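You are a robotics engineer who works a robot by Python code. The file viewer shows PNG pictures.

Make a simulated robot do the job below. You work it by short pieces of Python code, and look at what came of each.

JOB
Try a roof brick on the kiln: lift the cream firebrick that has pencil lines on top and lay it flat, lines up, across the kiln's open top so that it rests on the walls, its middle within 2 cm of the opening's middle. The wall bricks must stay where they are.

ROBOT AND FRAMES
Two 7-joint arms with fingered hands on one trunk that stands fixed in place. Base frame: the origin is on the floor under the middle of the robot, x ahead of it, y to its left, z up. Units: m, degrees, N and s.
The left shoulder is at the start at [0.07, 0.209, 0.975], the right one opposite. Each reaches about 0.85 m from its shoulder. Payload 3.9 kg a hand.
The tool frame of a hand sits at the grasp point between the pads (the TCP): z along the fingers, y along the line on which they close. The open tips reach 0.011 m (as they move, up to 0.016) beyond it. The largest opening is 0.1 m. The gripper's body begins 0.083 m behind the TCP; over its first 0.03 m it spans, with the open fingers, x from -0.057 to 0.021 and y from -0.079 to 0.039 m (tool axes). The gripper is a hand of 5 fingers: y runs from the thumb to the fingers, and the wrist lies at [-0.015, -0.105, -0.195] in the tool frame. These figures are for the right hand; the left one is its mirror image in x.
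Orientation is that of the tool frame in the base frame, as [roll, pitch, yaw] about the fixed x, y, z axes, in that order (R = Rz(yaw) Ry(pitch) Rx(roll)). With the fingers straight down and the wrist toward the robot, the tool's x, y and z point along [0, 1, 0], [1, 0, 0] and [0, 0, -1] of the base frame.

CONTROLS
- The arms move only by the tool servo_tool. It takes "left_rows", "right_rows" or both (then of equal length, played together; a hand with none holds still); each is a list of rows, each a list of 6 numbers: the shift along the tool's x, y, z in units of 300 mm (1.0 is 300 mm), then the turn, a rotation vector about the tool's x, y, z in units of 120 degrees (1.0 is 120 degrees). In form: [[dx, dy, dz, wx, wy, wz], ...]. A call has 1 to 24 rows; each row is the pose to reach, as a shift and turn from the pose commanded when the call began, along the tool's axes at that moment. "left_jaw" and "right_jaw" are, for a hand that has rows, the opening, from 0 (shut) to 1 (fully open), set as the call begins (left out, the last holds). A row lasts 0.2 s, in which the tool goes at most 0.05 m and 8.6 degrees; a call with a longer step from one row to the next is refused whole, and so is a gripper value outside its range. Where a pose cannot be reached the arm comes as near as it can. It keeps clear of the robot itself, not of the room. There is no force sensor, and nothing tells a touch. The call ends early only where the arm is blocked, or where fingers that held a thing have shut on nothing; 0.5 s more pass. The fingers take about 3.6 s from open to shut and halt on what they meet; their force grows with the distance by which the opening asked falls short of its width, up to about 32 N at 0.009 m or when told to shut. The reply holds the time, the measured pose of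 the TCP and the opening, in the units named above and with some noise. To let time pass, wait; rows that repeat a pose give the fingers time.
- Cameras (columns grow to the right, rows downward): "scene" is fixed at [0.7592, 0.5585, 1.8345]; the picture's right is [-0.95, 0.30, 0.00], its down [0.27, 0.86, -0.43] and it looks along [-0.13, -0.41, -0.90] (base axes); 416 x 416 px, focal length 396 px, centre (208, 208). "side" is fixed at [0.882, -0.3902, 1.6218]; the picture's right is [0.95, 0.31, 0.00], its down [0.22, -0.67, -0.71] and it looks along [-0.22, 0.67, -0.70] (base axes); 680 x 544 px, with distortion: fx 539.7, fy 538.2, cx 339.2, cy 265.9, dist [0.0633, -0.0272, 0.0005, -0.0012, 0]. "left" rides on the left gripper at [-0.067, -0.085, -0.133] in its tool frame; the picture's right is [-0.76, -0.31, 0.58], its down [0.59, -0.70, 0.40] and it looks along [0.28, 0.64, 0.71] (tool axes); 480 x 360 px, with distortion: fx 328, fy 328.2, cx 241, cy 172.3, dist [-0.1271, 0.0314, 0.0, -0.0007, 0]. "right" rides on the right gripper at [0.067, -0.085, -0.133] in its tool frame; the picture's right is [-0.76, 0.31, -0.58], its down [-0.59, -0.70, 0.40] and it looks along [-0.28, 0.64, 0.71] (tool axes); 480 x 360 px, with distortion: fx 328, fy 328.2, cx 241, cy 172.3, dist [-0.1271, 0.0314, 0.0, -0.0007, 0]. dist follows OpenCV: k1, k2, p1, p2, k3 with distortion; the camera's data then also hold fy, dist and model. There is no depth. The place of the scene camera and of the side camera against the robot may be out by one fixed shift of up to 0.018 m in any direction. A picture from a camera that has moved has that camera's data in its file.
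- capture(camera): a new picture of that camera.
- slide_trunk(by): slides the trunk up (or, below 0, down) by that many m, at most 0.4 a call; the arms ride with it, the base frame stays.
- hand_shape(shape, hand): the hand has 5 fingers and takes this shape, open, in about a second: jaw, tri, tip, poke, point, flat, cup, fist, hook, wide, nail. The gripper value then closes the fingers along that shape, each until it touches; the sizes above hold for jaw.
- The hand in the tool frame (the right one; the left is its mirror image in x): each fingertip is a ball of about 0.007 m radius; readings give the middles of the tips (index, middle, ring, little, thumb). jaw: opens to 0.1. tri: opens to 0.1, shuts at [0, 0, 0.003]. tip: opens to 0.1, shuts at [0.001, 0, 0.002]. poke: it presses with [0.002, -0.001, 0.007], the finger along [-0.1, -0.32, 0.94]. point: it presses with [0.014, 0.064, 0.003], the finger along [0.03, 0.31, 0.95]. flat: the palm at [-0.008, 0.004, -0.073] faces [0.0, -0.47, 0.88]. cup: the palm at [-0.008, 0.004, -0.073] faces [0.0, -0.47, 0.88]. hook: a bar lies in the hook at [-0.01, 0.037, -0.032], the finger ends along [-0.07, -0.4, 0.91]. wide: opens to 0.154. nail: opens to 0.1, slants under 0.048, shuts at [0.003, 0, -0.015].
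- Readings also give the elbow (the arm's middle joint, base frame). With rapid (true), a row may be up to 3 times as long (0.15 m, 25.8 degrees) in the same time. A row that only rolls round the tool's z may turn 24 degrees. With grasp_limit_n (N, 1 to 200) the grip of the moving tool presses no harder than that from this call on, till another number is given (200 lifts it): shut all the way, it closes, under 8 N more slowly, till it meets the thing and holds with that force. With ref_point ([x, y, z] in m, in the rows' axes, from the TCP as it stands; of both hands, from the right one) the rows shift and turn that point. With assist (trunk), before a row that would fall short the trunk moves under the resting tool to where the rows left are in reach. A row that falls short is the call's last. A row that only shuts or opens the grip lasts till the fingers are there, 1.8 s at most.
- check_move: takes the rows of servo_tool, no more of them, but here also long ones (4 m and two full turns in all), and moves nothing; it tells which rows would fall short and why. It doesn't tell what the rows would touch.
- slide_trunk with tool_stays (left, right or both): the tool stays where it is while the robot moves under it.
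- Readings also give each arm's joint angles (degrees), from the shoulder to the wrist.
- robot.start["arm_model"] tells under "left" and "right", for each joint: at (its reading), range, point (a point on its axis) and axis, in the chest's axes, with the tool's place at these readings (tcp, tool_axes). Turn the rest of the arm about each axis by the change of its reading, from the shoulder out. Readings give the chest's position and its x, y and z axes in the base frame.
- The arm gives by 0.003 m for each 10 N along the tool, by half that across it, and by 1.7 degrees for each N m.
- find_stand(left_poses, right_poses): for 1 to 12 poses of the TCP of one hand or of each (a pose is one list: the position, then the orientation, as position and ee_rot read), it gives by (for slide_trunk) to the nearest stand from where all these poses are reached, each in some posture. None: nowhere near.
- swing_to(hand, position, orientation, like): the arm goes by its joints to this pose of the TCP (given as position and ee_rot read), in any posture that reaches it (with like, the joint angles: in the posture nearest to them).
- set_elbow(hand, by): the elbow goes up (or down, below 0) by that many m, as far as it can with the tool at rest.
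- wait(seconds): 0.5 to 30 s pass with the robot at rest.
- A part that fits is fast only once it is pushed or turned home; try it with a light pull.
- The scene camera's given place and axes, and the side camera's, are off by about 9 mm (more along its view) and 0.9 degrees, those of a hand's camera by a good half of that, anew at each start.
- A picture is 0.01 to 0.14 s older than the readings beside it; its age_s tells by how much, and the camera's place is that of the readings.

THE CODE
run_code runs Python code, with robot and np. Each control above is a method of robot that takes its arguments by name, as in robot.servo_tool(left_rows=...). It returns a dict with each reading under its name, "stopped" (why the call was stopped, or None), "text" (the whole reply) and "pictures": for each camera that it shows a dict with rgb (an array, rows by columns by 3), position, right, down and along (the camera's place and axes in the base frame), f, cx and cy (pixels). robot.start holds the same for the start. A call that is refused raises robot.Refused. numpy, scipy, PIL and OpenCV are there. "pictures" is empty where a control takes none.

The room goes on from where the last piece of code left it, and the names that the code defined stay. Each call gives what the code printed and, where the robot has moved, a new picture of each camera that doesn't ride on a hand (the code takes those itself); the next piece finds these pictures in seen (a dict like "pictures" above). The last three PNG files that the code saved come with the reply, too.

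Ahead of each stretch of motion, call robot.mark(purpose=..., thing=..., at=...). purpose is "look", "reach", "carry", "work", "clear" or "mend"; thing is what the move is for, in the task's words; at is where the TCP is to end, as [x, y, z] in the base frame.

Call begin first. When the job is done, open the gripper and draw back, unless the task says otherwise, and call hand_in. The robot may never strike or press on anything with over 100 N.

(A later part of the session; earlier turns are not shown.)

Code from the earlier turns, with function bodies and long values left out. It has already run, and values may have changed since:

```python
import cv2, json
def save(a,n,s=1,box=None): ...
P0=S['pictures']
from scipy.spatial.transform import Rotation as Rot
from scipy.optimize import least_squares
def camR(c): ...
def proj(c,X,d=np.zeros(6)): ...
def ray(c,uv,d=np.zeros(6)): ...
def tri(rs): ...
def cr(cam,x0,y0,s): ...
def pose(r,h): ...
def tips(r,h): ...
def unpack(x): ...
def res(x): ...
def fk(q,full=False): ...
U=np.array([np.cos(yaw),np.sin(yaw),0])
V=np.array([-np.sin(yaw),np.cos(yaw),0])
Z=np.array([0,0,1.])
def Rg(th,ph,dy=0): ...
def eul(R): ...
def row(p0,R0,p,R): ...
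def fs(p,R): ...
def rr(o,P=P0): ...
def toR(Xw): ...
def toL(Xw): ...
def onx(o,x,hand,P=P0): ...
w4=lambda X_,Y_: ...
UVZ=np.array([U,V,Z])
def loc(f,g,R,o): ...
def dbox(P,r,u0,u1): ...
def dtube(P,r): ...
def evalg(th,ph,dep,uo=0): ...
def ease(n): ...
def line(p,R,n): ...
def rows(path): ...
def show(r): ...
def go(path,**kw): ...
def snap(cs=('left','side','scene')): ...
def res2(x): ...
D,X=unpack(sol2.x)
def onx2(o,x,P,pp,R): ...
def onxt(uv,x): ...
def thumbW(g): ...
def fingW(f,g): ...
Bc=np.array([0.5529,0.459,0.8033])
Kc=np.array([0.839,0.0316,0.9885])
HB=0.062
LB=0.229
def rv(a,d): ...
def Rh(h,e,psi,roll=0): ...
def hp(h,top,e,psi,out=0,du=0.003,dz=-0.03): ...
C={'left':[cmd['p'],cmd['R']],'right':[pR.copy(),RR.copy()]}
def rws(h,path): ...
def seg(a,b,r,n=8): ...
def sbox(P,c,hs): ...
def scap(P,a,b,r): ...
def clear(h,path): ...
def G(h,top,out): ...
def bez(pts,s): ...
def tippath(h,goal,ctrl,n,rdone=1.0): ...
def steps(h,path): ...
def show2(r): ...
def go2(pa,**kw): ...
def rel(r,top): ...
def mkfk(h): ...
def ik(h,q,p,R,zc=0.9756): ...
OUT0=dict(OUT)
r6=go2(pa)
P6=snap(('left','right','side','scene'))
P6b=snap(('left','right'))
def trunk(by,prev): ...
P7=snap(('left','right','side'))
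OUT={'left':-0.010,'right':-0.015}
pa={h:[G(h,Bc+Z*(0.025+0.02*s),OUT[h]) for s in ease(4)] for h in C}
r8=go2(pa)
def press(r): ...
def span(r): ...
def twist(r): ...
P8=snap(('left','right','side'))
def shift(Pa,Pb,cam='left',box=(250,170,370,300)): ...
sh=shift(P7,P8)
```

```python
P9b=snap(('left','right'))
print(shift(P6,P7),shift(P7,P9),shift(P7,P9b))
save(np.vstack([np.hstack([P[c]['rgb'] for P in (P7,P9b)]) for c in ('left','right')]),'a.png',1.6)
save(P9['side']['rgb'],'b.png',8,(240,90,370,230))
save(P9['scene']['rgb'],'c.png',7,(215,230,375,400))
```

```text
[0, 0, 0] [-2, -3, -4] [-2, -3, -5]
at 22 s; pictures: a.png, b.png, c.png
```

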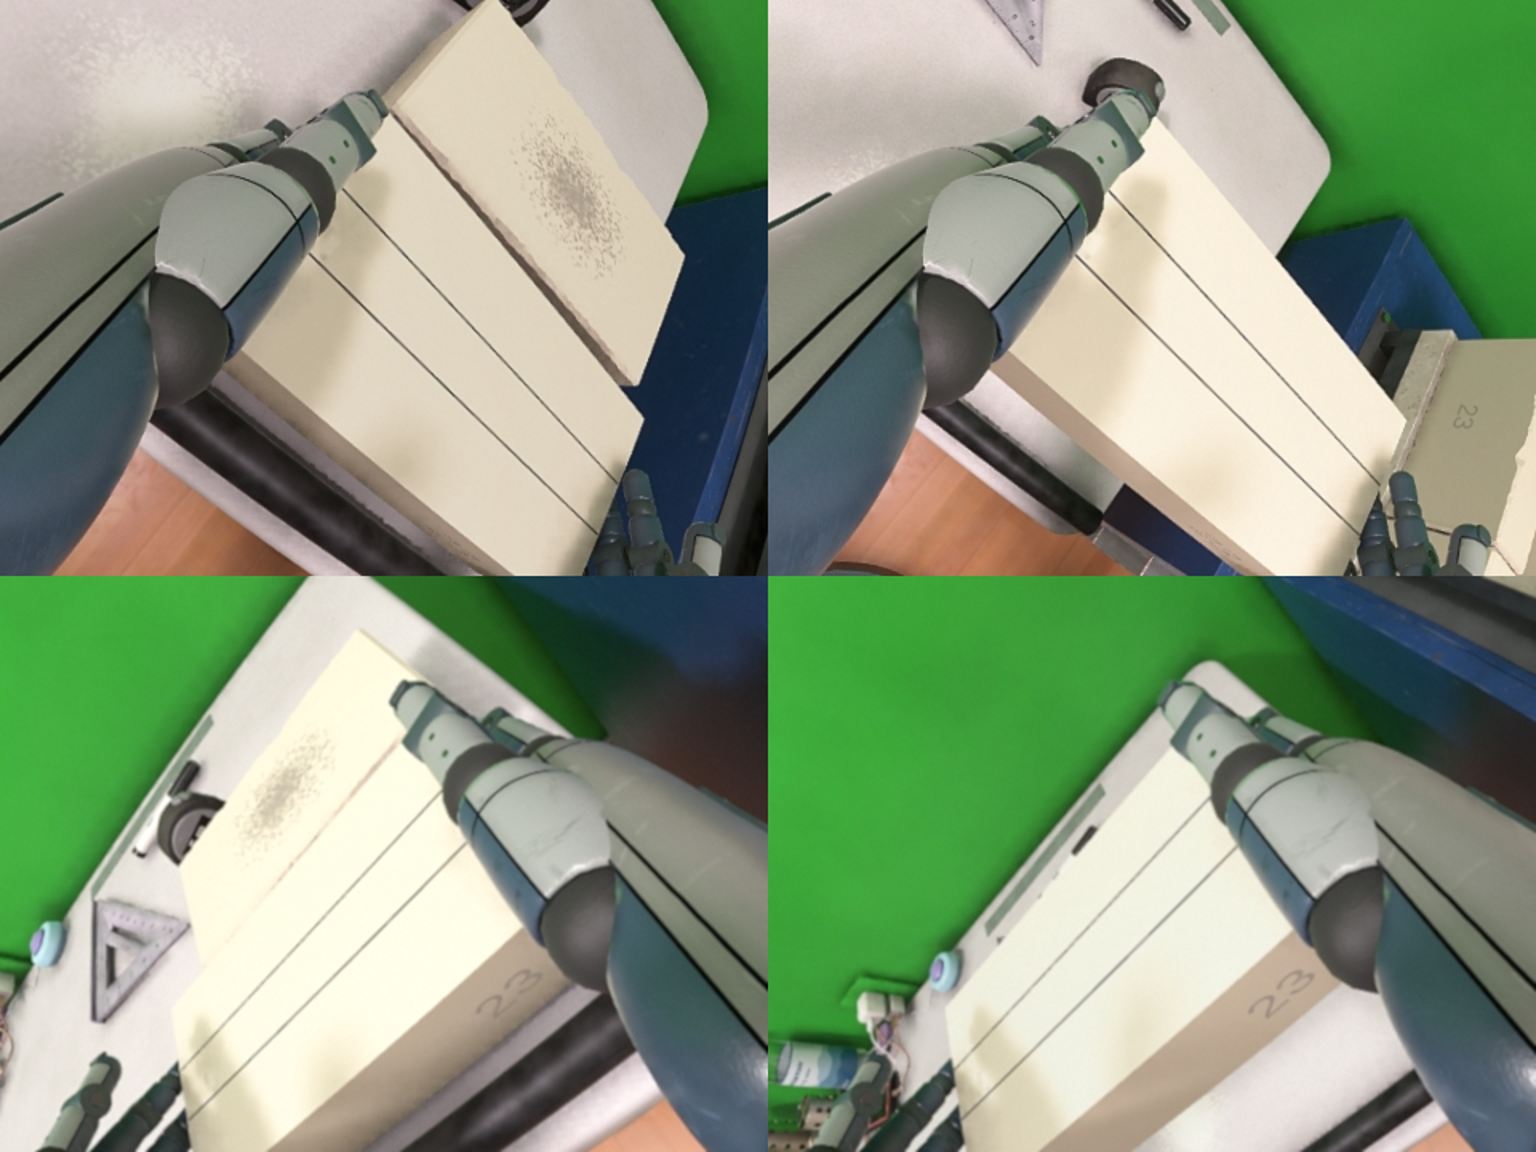

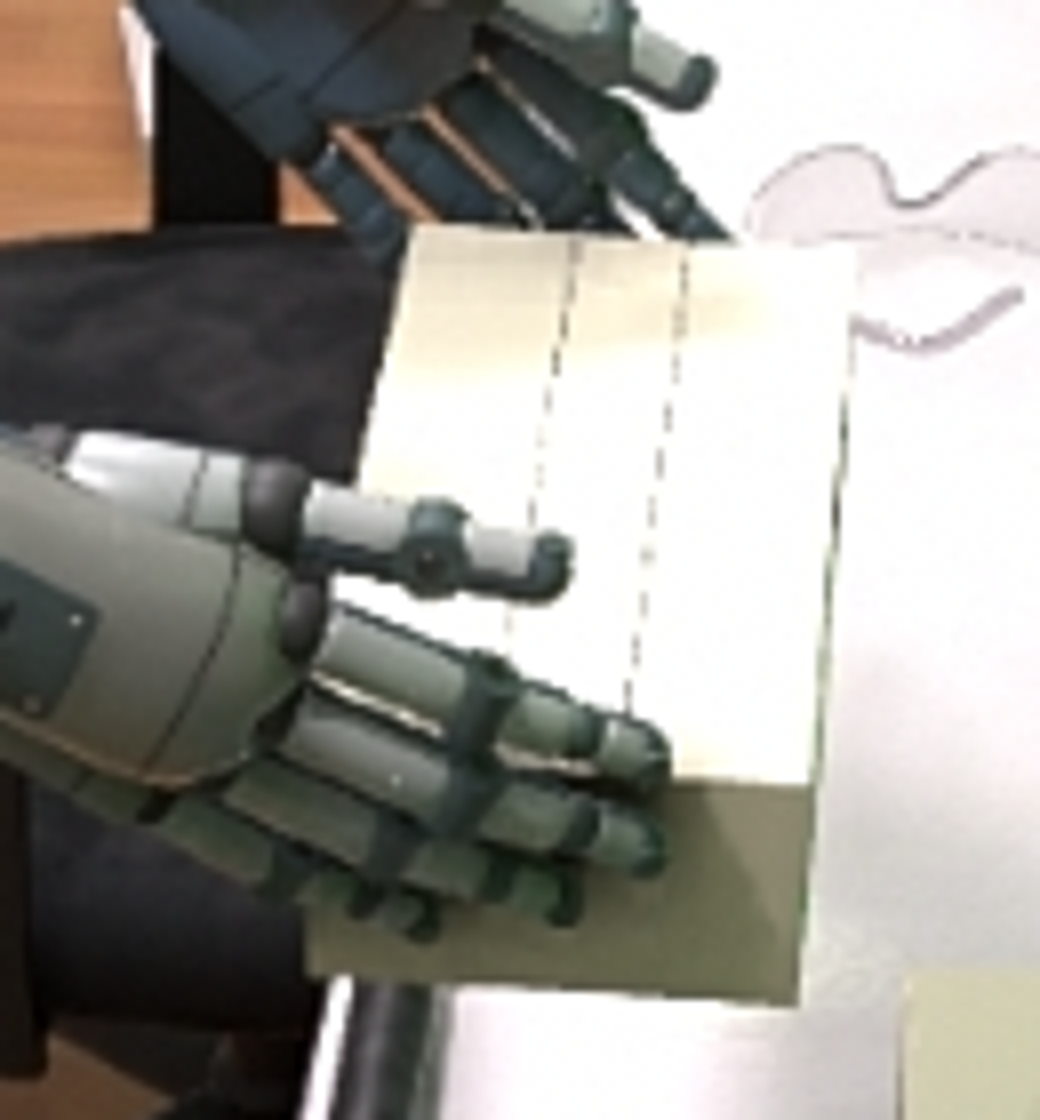

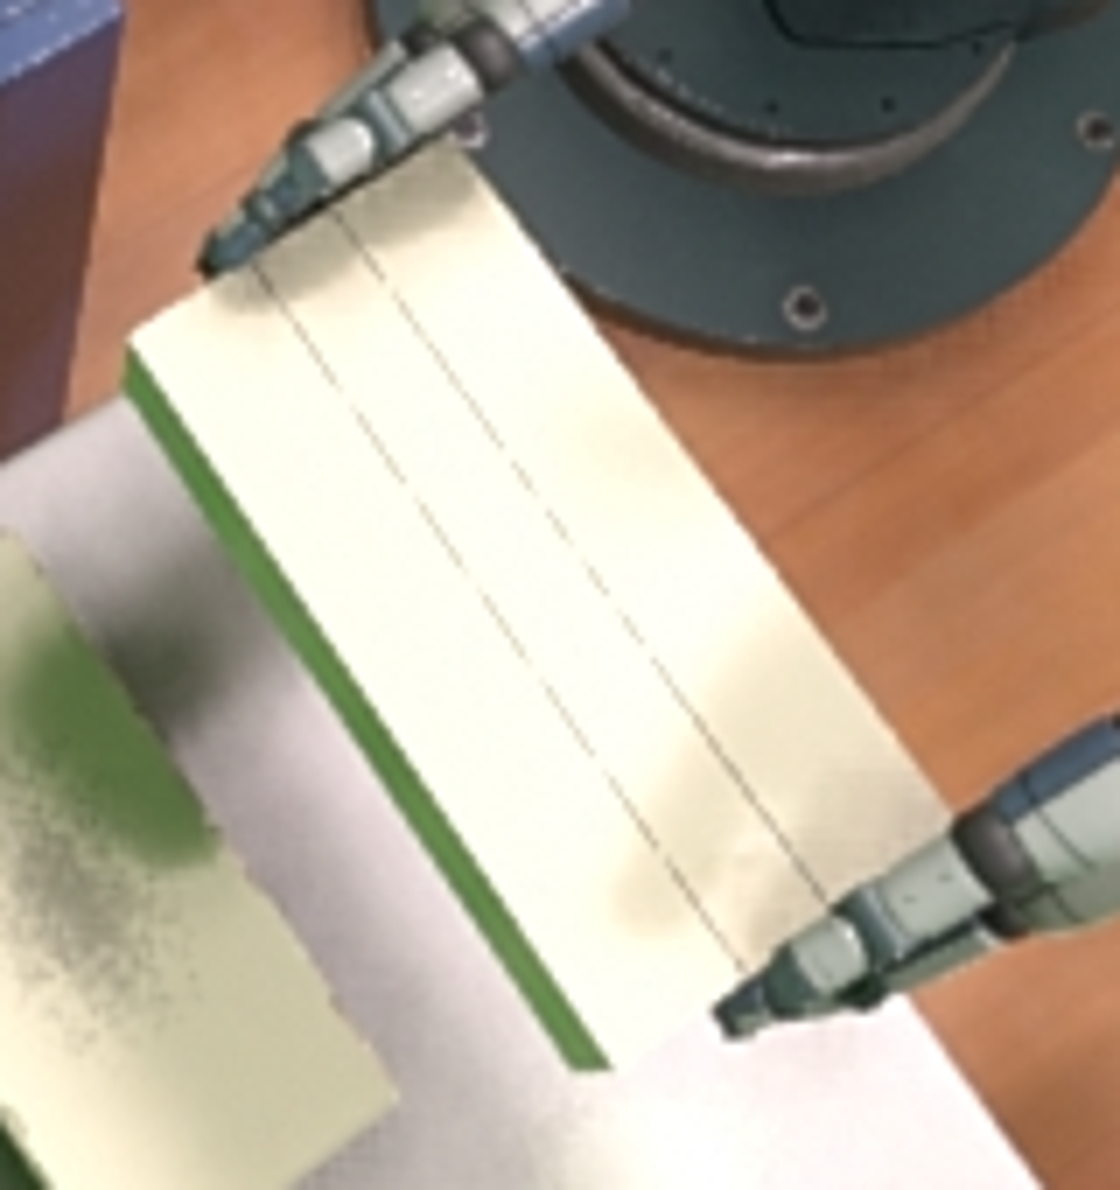

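```python
CORN={}
for a,su in (('N',-1),('F',1)):
    for b,sv in (('R',-1),('L',1)):
        CORN[a+b]=np.array([su*.0573,sv*LB/2,0]); CORN[a+b+'b']=np.array([su*.0573,sv*LB/2,-0.063])
def fitb(ob,ref):
    def f(x):
        R=UVZ.T@Rot.from_rotvec(x[3:]).as_matrix()
        return np.concatenate([proj(P0[c],ref+UVZ.T@x[:3]+R@CORN[k],D[c])[0]-uv for k,(c,uv) in ob])
    s=least_squares(f,np.zeros(6)); print('top centre uvz mm',(s.x[:3]*1e3).round(1),'rot',np.degrees(s.x[3:]).round(2),'res',s.fun.round(1)); return s.x
s9=cr('side',240,90,8); c9=cr('scene',215,230,7)
xb=fitb([('NL',s9(411,225)),('FL',s9(858,252)),('FR',s9(810,785)),('FRb',s9(799,1005)),('NRb',s9(307,975)),('FR',c9(128,342)),('FL',c9(611,1070)),('NR',c9(452,135)),('FLb',c9(573,1069))],Bc+Z*0.235)
a=Bc+Z*0.235; b=Kc+Z*(0.063+0.008+0.02)-U*0.001
tops=[bez([a,a+Z*0.075+(b-a)*[.1,.1,0],b+Z*0.03-(b-a)*[.25,.25,0],b],s) for s in ease(24)]
pa={h:[G(h,t,OUT[h]) for t in tops] for h in C}
print([steps(h,pa[h]) for h in C])
print([((UVZ@(t-Kc)-[0,0,0.071])*1e3).round(0).tolist() for t in tops[1::2]])
print(robot.check_move(left_rows=rws('left',pa['left']),right_rows=rws('right',pa['right']))['text'])
```

```text
top centre uvz mm [ 2.3  1.6 -7.7] rot [-0.1   1.79  0.53] res [-0.  -0.  -0.7  0.2 -0.2  0.1 -0.2 -0.  -0.2 -0.3 -0.4 -0.6  0.3  0.4
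 -0.7 -0.  -0.3  0.8]
[(np.float64(0.042), np.float64(0.0)), (np.float64(0.042), np.float64(0.0))]
[[-167.0, 483.0, -17.0], [-164.0, 473.0, -7.0], [-156.0, 449.0, 7.0], [-141.0, 407.0, 21.0], [-120.0, 345.0, 32.0], [-94.0, 270.0, 39.0], [-67.0, 192.0, 40.0], [-42.0, 120.0, 37.0], [-23.0, 64.0, 31.0], [-10.0, 27.0, 26.0], [-3.0, 6.0, 22.0], [-1.0, 0.0, 20.0]]
every row is in reach
left fingertips at the last pose, as now bent (base frame): [[0.831, 0.144, 1.07], [0.823, 0.142, 1.047], [0.802, 0.136, 1.038], [0.77, 0.129, 1.039], [0.824, 0.14, 1.119]]
right fingertips at the last pose, as now bent (base frame): [[0.886, -0.067, 1.086], [0.885, -0.068, 1.062], [0.866, -0.073, 1.046], [0.836, -0.082, 1.038], [0.864, -0.073, 1.13]]
at 22 s; pictures: scene, side
```

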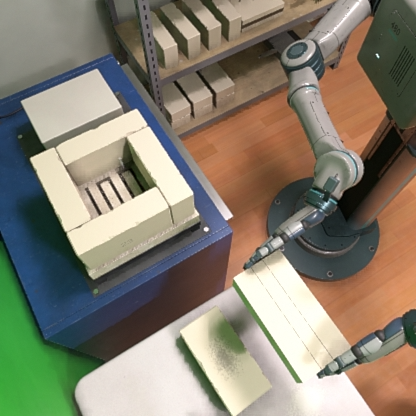

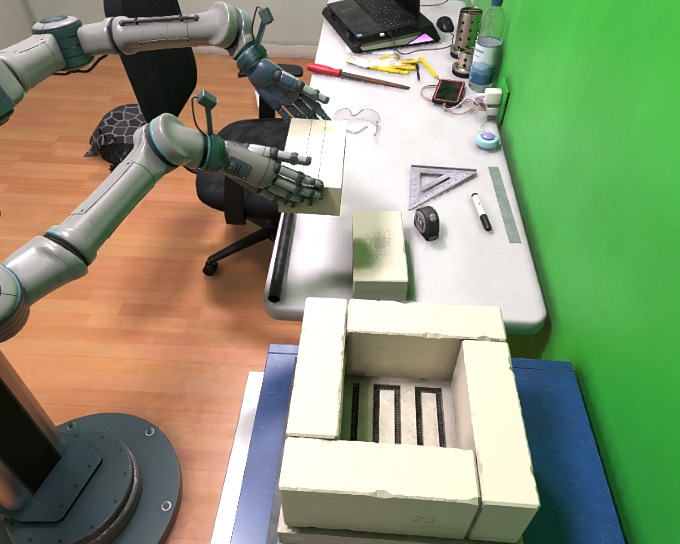

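```python
ss=np.linspace(0,1,400); cv_=np.array([bez([a,a+Z*0.075+(b-a)*[.1,.1,0],b+Z*0.03-(b-a)*[.25,.25,0],b],s) for s in ss])
al=np.r_[0,np.cumsum(np.linalg.norm(np.diff(cv_,axis=0),axis=1))]; al/=al[-1]
k=np.arange(24)+0.5; vel=np.minimum(1,np.minimum(k/6,(24-k)/7)); fr=np.cumsum(vel)/vel.sum()
tops=np.array([np.interp(fr,al,cv_[:,i]) for i in range(3)]).T
OUT0=dict(OUT); OUT={'left':-0.0115,'right':-0.0165}
pa={h:[G(h,t,OUT0[h]+(OUT[h]-OUT0[h])*min(1,2*f_)) for t,f_ in zip(tops,fr)] for h in C}
robot.mark(purpose='carry',thing='cream firebrick with pencil lines',at=[float(x) for x in G('left',Kc+Z*HB,OUT['left'])[0].round(3)])
r10=go2(pa); rel(r10,b); topc=b.copy()
P10=snap(('side','scene','left','right')); print(shift(P7,P10),press(r10),span(r10))
save(np.hstack([P10['left']['rgb'],P10['right']['rgb']]),'a.png',1.6)
save(P10['side']['rgb'],'b.png',4,(265,230,555,544))
save(P10['scene']['rgb'],'c.png',6,(15,65,215,305))
```

```text
stopped None t 27.5 chest [0.0008, -0.0001, 1.1763]
left q [103.9, 27.4, 75.3, 63.7, -82.5, -49.3, 151.8] elbow [0.3317, 0.3152, 1.2343]
  err uvz mm [ 5.1  6.  -4.9] deg [1.28 0.5  1.27]
  finger give n mm [ 0.3  2.  -0.  -0.5 -0.3] x [ 0.3  0.2  0.8 -1.5 -3. ]
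right q [78.1, 18.2, 122.0, 44.3, -77.7, -48.7, 83.5] elbow [0.3485, -0.2744, 1.1335]
  err uvz mm [  4.3 -11.5  -4.4] deg [-1.19  0.69 -1.5 ]
  finger give n mm [ 0.4 -0.3 -1.2  0.6  0.4] x [ 0.6  0.2  0.9  0.8 -2.4]
left [[25.7, 117.2, -12.8], [17.3, 116.5, -37.3], [-5.3, 118.7, -45.2], [-37.4, 118.7, -42.1], [17.6, 116.8, 36.5]]
right [[22.5, -117.6, 2.3], [21.2, -119.5, -23.1], [2.5, -120.7, -37.7], [-30.3, -118.6, -45.9], [0.5, -116.4, 46.8]]
[-5, -9, -12] 0.017534518685561704 0.2375466841225856
at 27 s; pictures: scene, side, a.png, b.png, c.png
```

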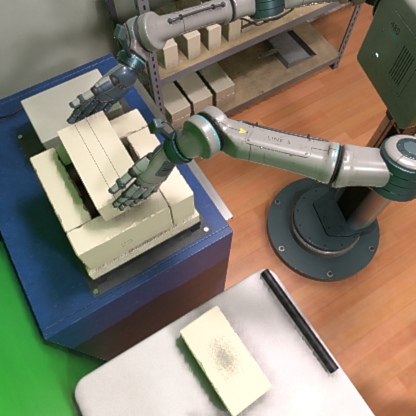

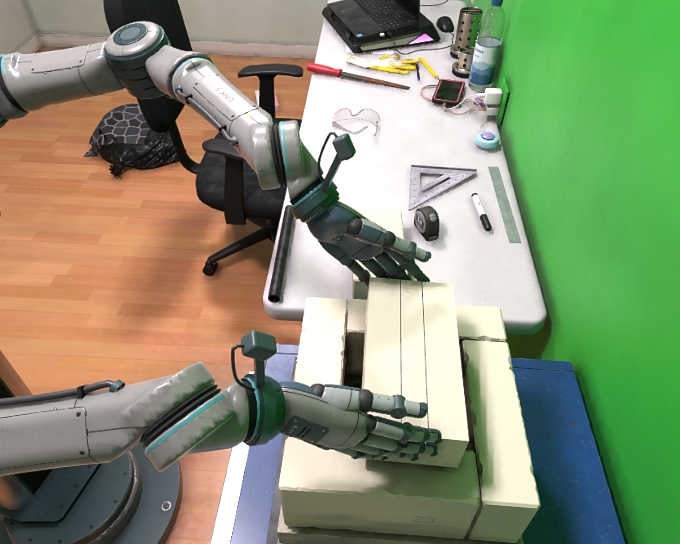

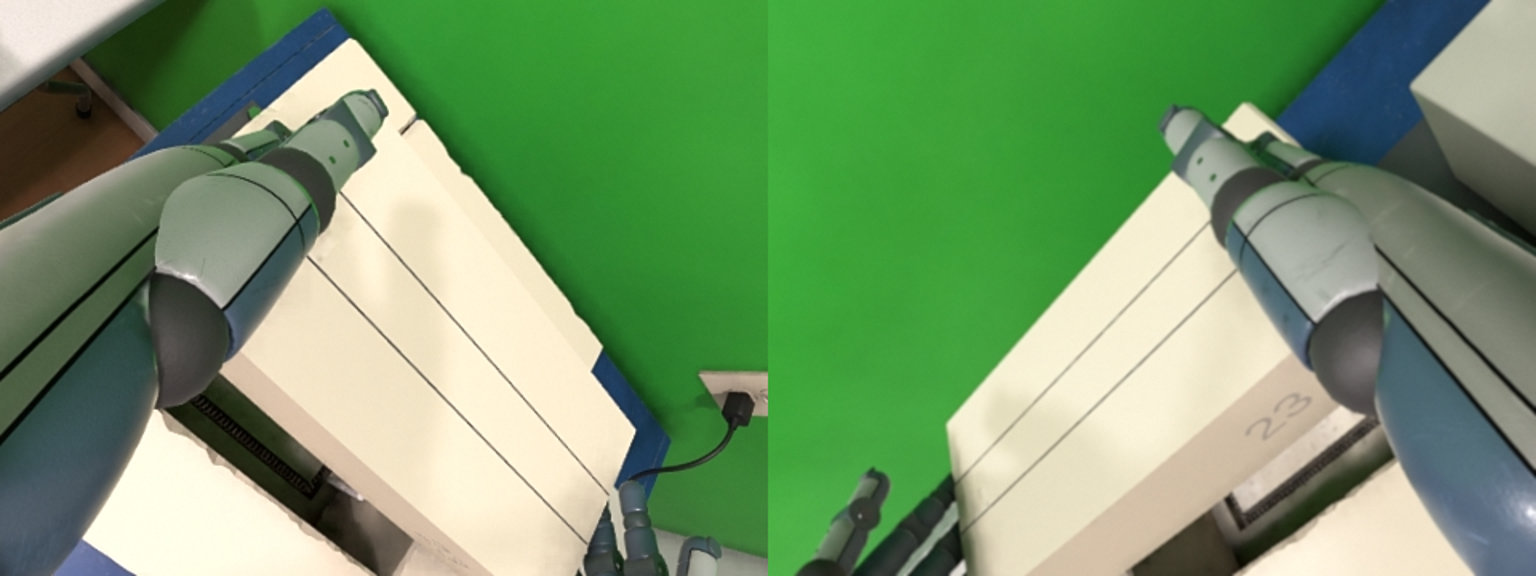

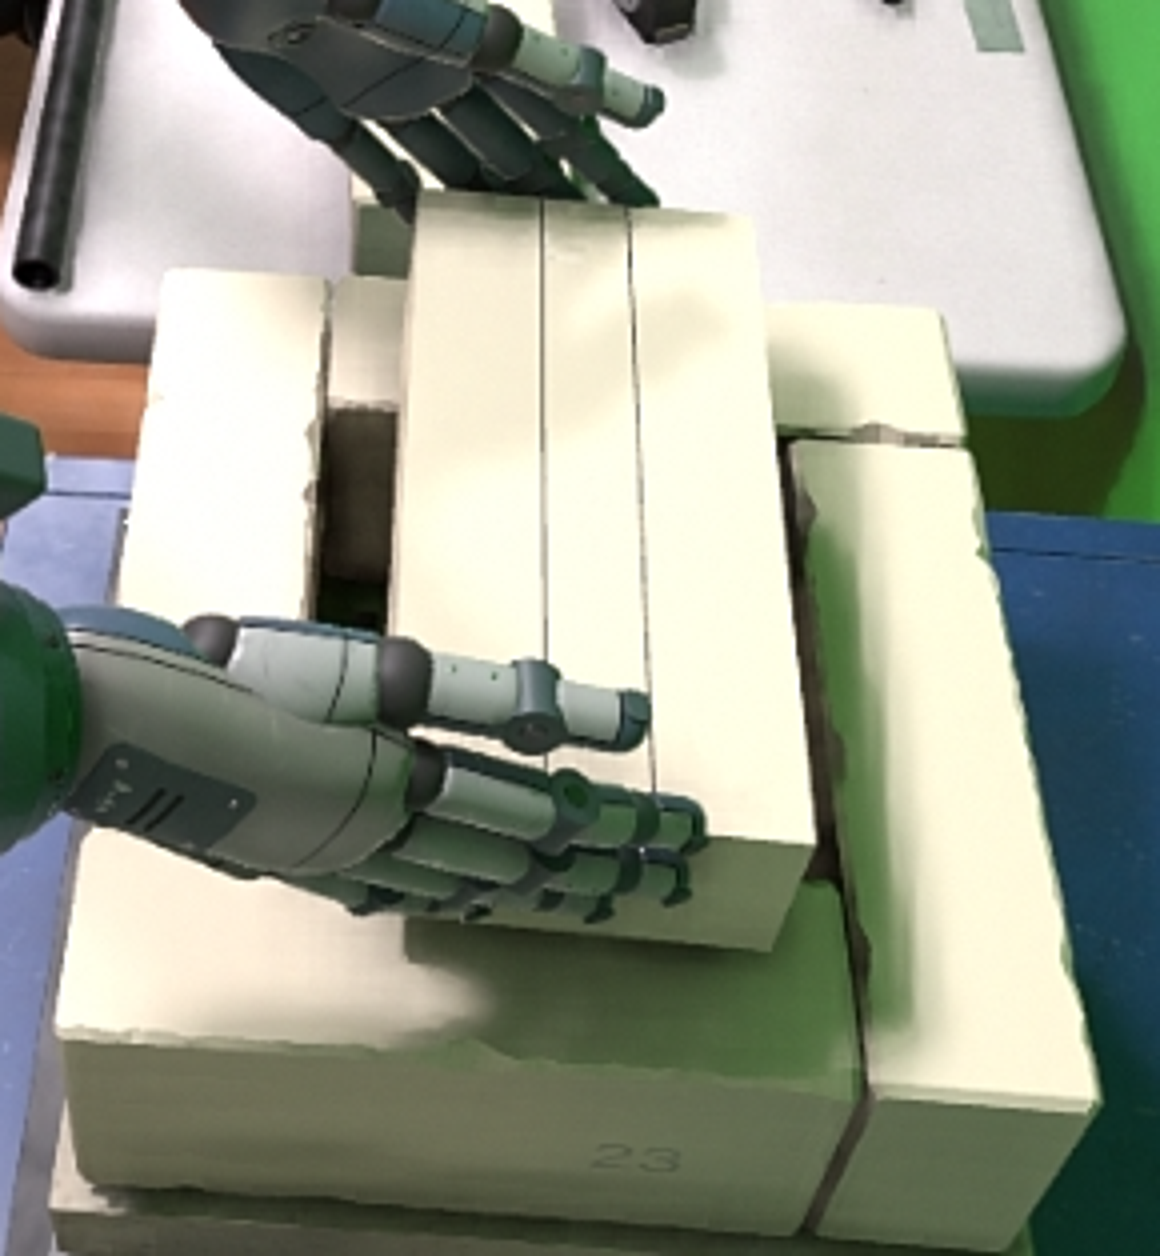

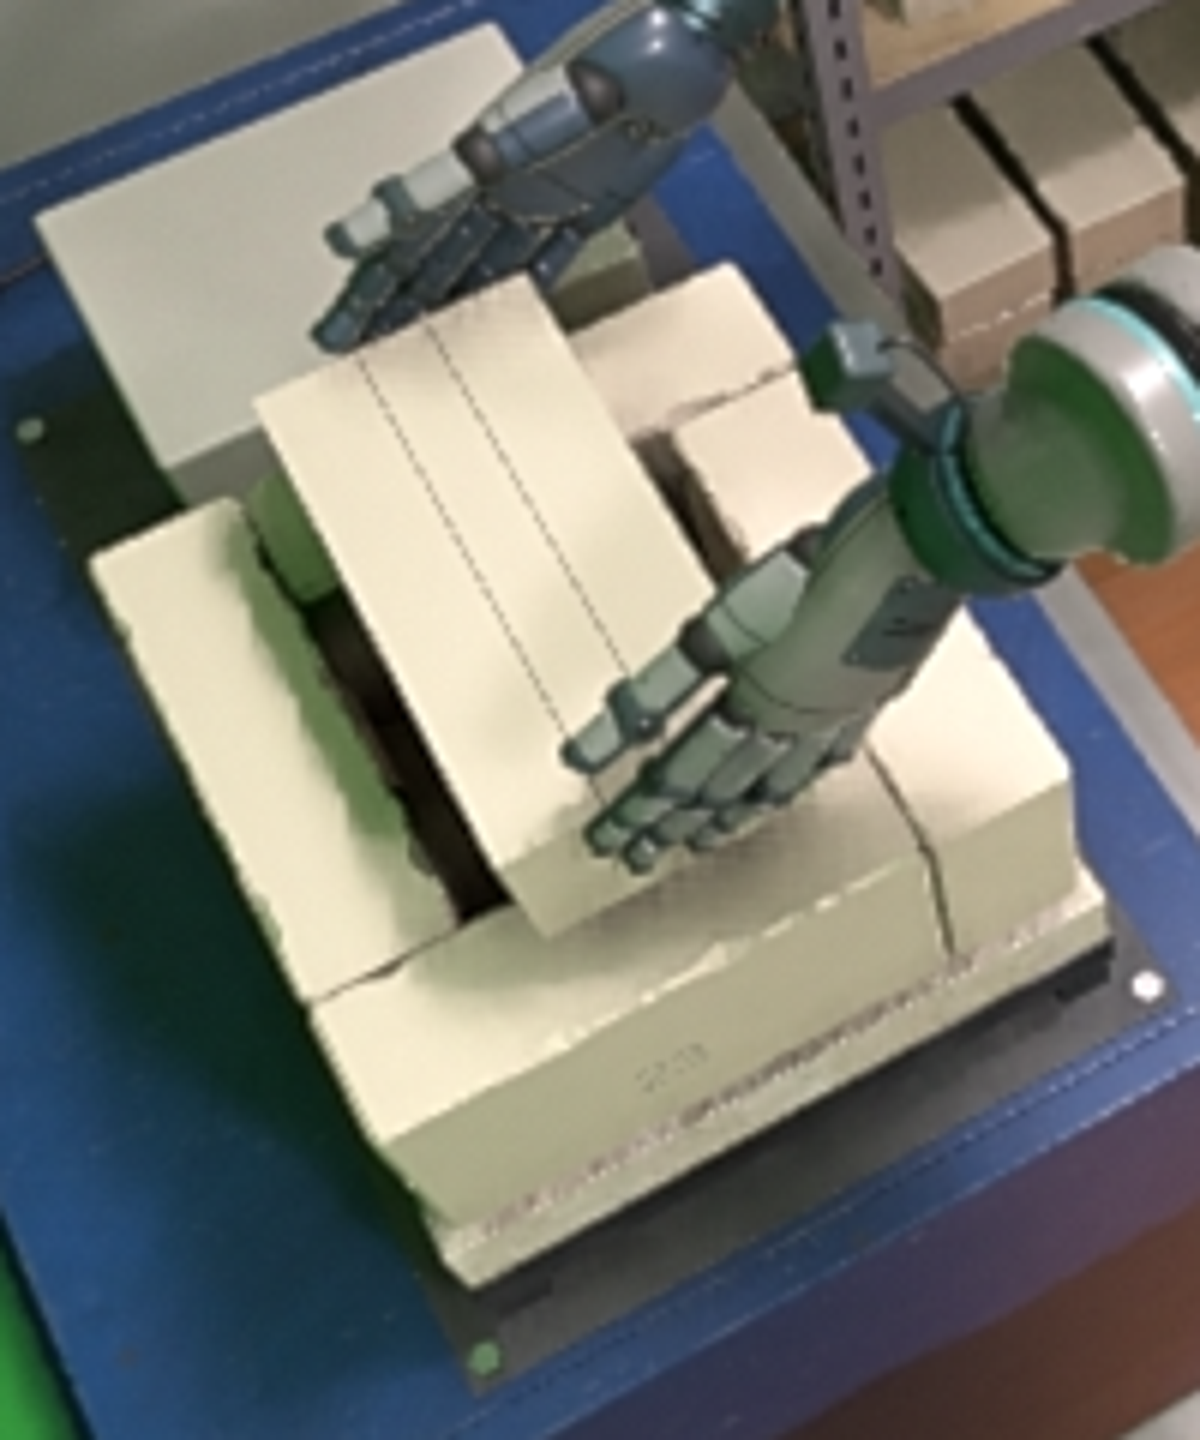

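```python
s10=cr('side',265,230,4); c10=cr('scene',15,65,6)
Ktop=Kc+Z*0.063
xb=fitb([('NL',s10(418,189)),('FL',s10(753,215)),('FR',s10(814,844)),('FRb',s10(771,951)),('FR',c10(252,400)),('NR',c10(527,272)),('FL',c10(499,869)),('FLb',c10(547,938))],Ktop)
cur=Ktop+UVZ.T@xb[:3]; w=UVZ.T@xb[3:]
def corr(s,sz,dz):
    Rr=Rot.from_rotvec(-w*s).as_matrix(); d=Ktop+Z*dz-cur
    c=cur+d*[s,s,sz]
    return {h:(c+Rr@(C[h][0]-cur),Rr@C[h][1]) for h in C}
seq=[corr(min(1,s*1.7),s,-0.005) for s in ease(9)]
pa={h:[q[h] for q in seq] for h in C}
print(robot.check_move(left_rows=rws('left',pa['left']),right_rows=rws('right',pa['right']))['text'])
```

```text
top centre uvz mm [ 1.8 -1.2 19.9] rot [ 0.1   1.8  -0.89] res [-0.2 -0.  -0.4  0.5  0.3 -0.1 -0.3 -0.4  0.3  0.2 -0.1  0.2 -0.6 -0.3
 -0.5 -0.1]
every row is in reach
left fingertips at the last pose, as now bent (base frame): [[0.829, 0.141, 1.046], [0.821, 0.139, 1.022], [0.799, 0.134, 1.012], [0.768, 0.126, 1.014], [0.819, 0.139, 1.095]]
right fingertips at the last pose, as now bent (base frame): [[0.885, -0.065, 1.062], [0.884, -0.066, 1.037], [0.867, -0.071, 1.021], [0.836, -0.079, 1.012], [0.861, -0.071, 1.105]]
at 27 s; pictures: scene, side
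```

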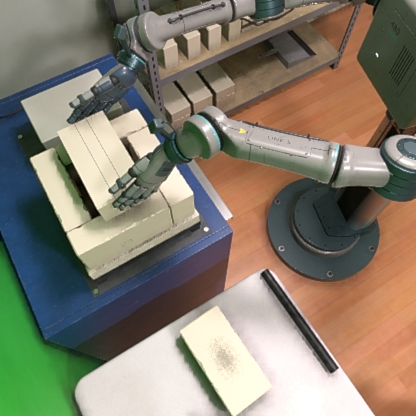

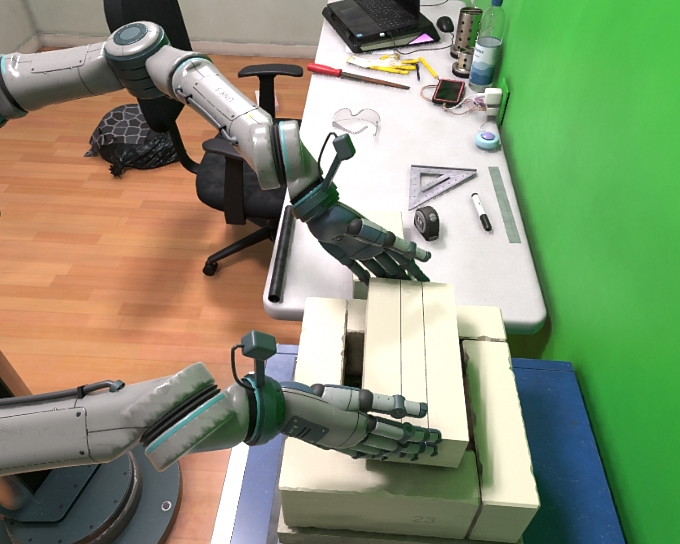

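```python
robot.mark(purpose='carry',thing='cream firebrick with pencil lines',at=[float(x) for x in pa['left'][-1][0].round(3)])
r11=go2(pa); rel(r11,Ktop)
P11=snap(('side','scene','left','right')); print(shift(P10,P11),press(r11),span(r11))
save(np.hstack([P11['left']['rgb'],P11['right']['rgb']]),'a.png',1.6)
save(P11['side']['rgb'],'b.png',4,(265,230,555,544))
save(P11['scene']['rgb'],'c.png',6,(15,65,215,305))
```

```text
stopped None t 29.8 chest [-0.0017, -0.0004, 1.1748]
left q [103.9, 28.7, 71.5, 68.3, -90.7, -44.6, 158.1] elbow [0.3294, 0.3235, 1.2288]
  err uvz mm [1.7 8.  0.3] deg [ 1.75 -0.29  0.77]
  finger give n mm [ 0.2  0.5  1.9  1.5 -0.3] x [ 0.3 -0.6 -0.1 -1.5 -3. ]
right q [76.2, 19.7, 119.0, 45.7, -74.8, -43.3, 77.9] elbow [0.3471, -0.2823, 1.121]
  err uvz mm [  3.3 -12.1   0.7] deg [-1.66  0.14 -1.77]
  finger give n mm [ 0.4 -0.7  0.   1.5  0.4] x [ 0.6 -0.4 -1.2 -1.4 -2.4]
left [[18.5, 120.5, -2.3], [11.6, 121.4, -26.5], [-9.6, 120.1, -36.3], [-42.7, 119.9, -35.0], [8.6, 119.6, 46.2]]
right [[19.7, -117.1, 12.3], [19.6, -119.6, -12.4], [1.8, -119.6, -26.3], [-30.1, -118.2, -35.9], [-4.0, -115.7, 55.9]]
[6, 7, 8] 0.020121187523947592 0.23959433883231387
at 30 s; pictures: scene, side, a.png, b.png, c.png
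```

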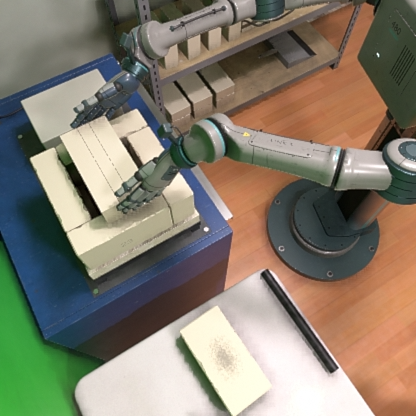

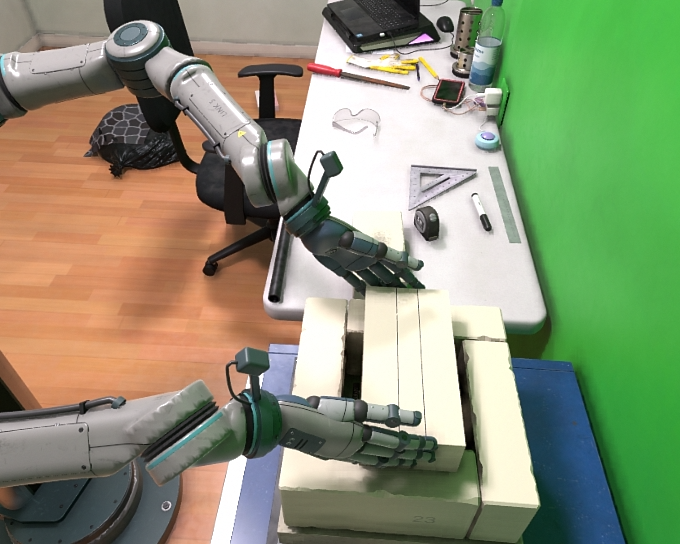

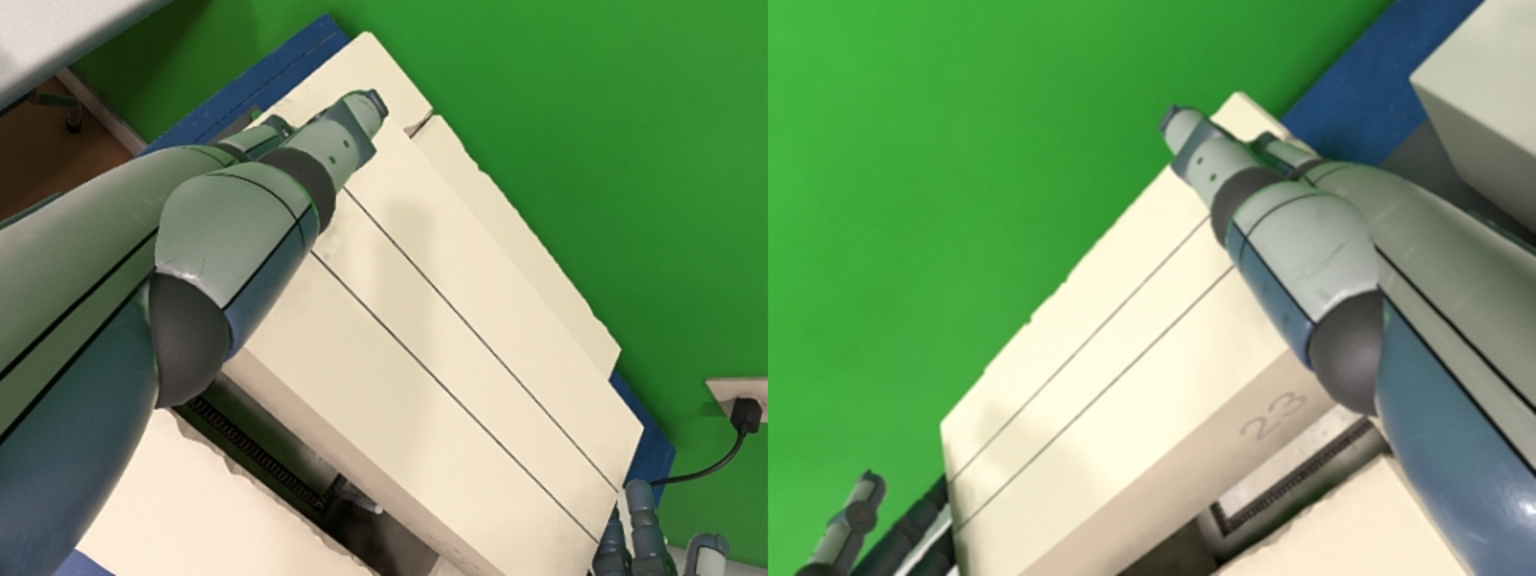

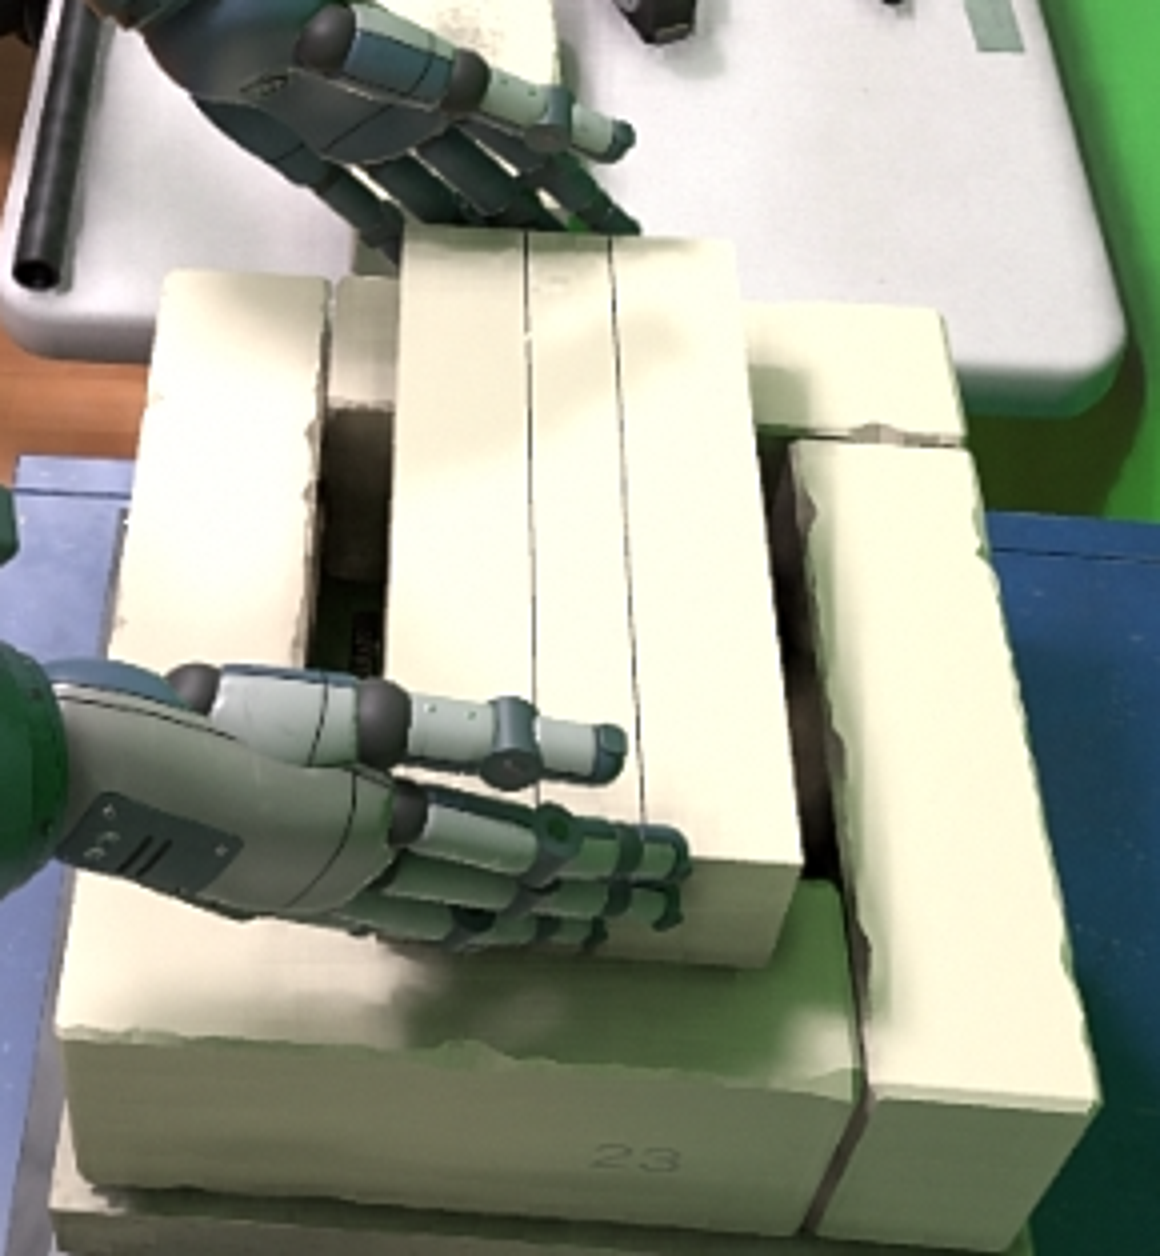

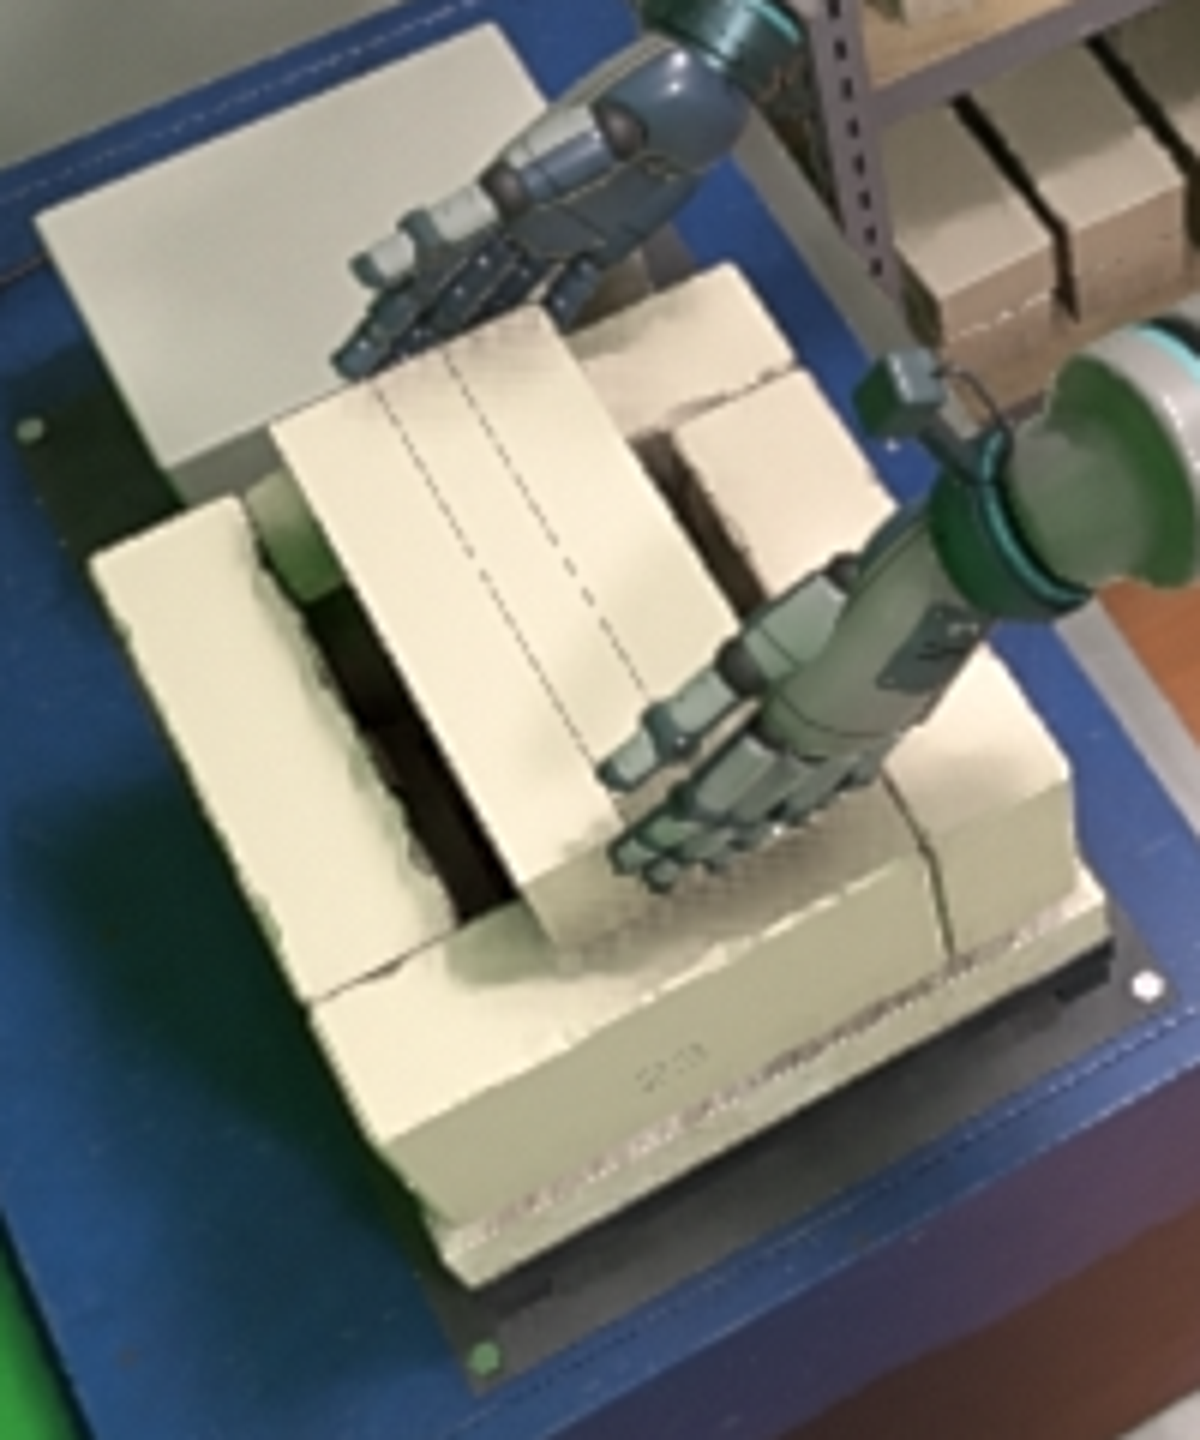

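```python
xb=fitb([('NL',s10(404,224)),('FL',s10(734,240)),('FR',s10(803,864)),('FRb',s10(767,967)),('FR',c10(270,428)),('NR',c10(540,303)),('FL',c10(521,885))],Ktop)
def away(h):
    sg=1 if h=='left' else -1; p,R=C[h]
    out=[(p+V*sg*d,R) for d in (0.002,0.006,0.011,0.017,0.024)]
    a=p+V*sg*0.024; e=p+V*sg*0.05+Z*0.06-U*0.17
    t=np.arange(1,11)/10; s=0.2*(1-(1-t)**2)+0.8*ease(10)
    return out+[(bez([a,a+V*sg*0.03+Z*0.025,e],x),R) for x in s]
pa={h:away(h) for h in C}
t=robot.check_move(left_rows=rws('left',pa['left']),right_rows=rws('right',pa['right']))['text']; print(t)
if t.startswith('every row') and np.hypot(*xb[:2])<0.008 and abs(xb[2])<0.003:
    robot.mark(purpose='clear',thing='cream firebrick with pencil lines',at=[float(x) for x in pa['left'][-1][0].round(3)])
    r12=go2(pa); rel(r12,Ktop)
    P12=snap(('side','scene','left','right'))
    save(np.hstack([P12['left']['rgb'],P12['right']['rgb']]),'a.png',1.6)
    save(P12['side']['rgb'],'b.png',4,(265,230,555,544))
    save(P12['scene']['rgb'],'c.png',6,(15,65,215,305))
```

```text
top centre uvz mm [-0.3 -0.1  3.1] rot [ 0.22 -0.08 -0.04] res [-0.1  0.  -0.2  0.2  0.  -0.  -0.1 -0.2  0.   0.  -0.1  0.2 -0.5 -0.1]
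every row is in reach
left fingertips at the last pose, as now bent (base frame): [[0.652, 0.146, 1.107], [0.644, 0.144, 1.083], [0.624, 0.138, 1.073], [0.591, 0.13, 1.074], [0.642, 0.144, 1.155]]
right fingertips at the last pose, as now bent (base frame): [[0.733, -0.156, 1.122], [0.733, -0.157, 1.098], [0.715, -0.161, 1.083], [0.685, -0.17, 1.073], [0.709, -0.162, 1.165]]
at 30 s; pictures: scene, side
```

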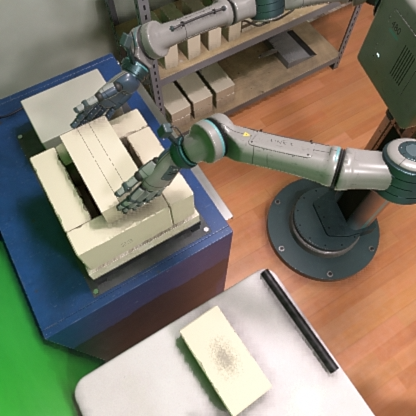

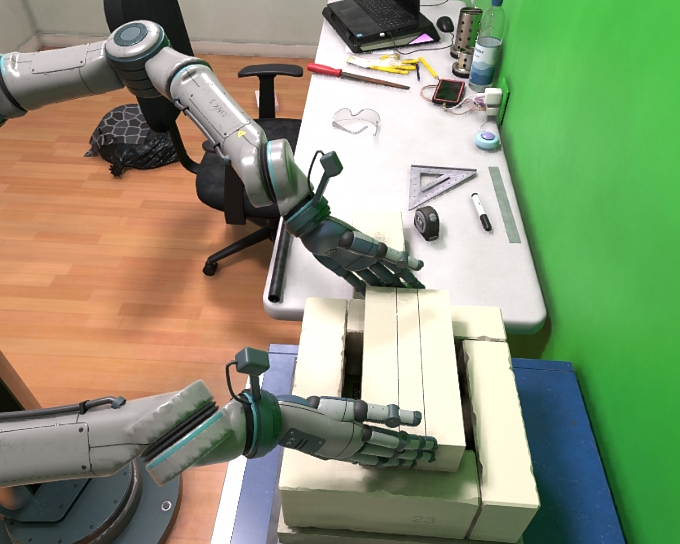

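```python
robot.mark(purpose='clear',thing='cream firebrick with pencil lines',at=[float(x) for x in pa['left'][-1][0].round(3)])
r12=go2(pa); rel(r12,Ktop)
P12=snap(('side','scene','left','right'))
df=lambda c:np.clip(np.abs(P12[c]['rgb'].astype(int)-P0[c]['rgb'].astype(int))*3,0,255).astype(np.uint8)
save(np.hstack([df('side'),np.vstack([df('scene'),np.zeros((128,416,3),np.uint8)])]),'a.png',1.4)
save(P12['side']['rgb'],'b.png',4,(265,230,555,544))
save(P12['scene']['rgb'],'c.png',6,(15,65,215,305))
```

```text
stopped None t 34.8 chest [0.0003, 0.0007, 1.1762]
left q [165.8, 4.4, 12.5, 116.0, -23.4, 0.6, 125.5] elbow [0.1669, 0.2241, 1.4504]
  err uvz mm [-1.7 -2.4  0.2] deg [-0.02 -0.   -0.23]
  finger give n mm [-2.1 -0.6  0.5  0.7 -0.3] x [ 0.2  0.2  1.8 -1.1 -3. ]
right q [71.4, 59.5, 118.5, 98.8, -76.0, -44.1, 102.3] elbow [0.2332, -0.4418, 1.1363]
  err uvz mm [ 1.8 -1.1  0.6] deg [-0.19  0.09 -0.11]
  finger give n mm [ 0.4 -1.1 -0.6  0.2  0.4] x [ 0.6 -0.7  1.1 -0.1 -2.4]
left [[-153.4, 160.4, 54.8], [-161.8, 159.4, 30.7], [-183.4, 158.5, 19.9], [-215.2, 158.2, 22.2], [-163.6, 158.8, 103.8]]
right [[-149.9, -153.8, 70.6], [-150.2, -156.1, 46.3], [-169.0, -156.4, 30.0], [-200.4, -156.4, 21.2], [-173.7, -154.1, 114.2]]
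at 35 s; pictures: scene, side, a.png, b.png, c.png
```

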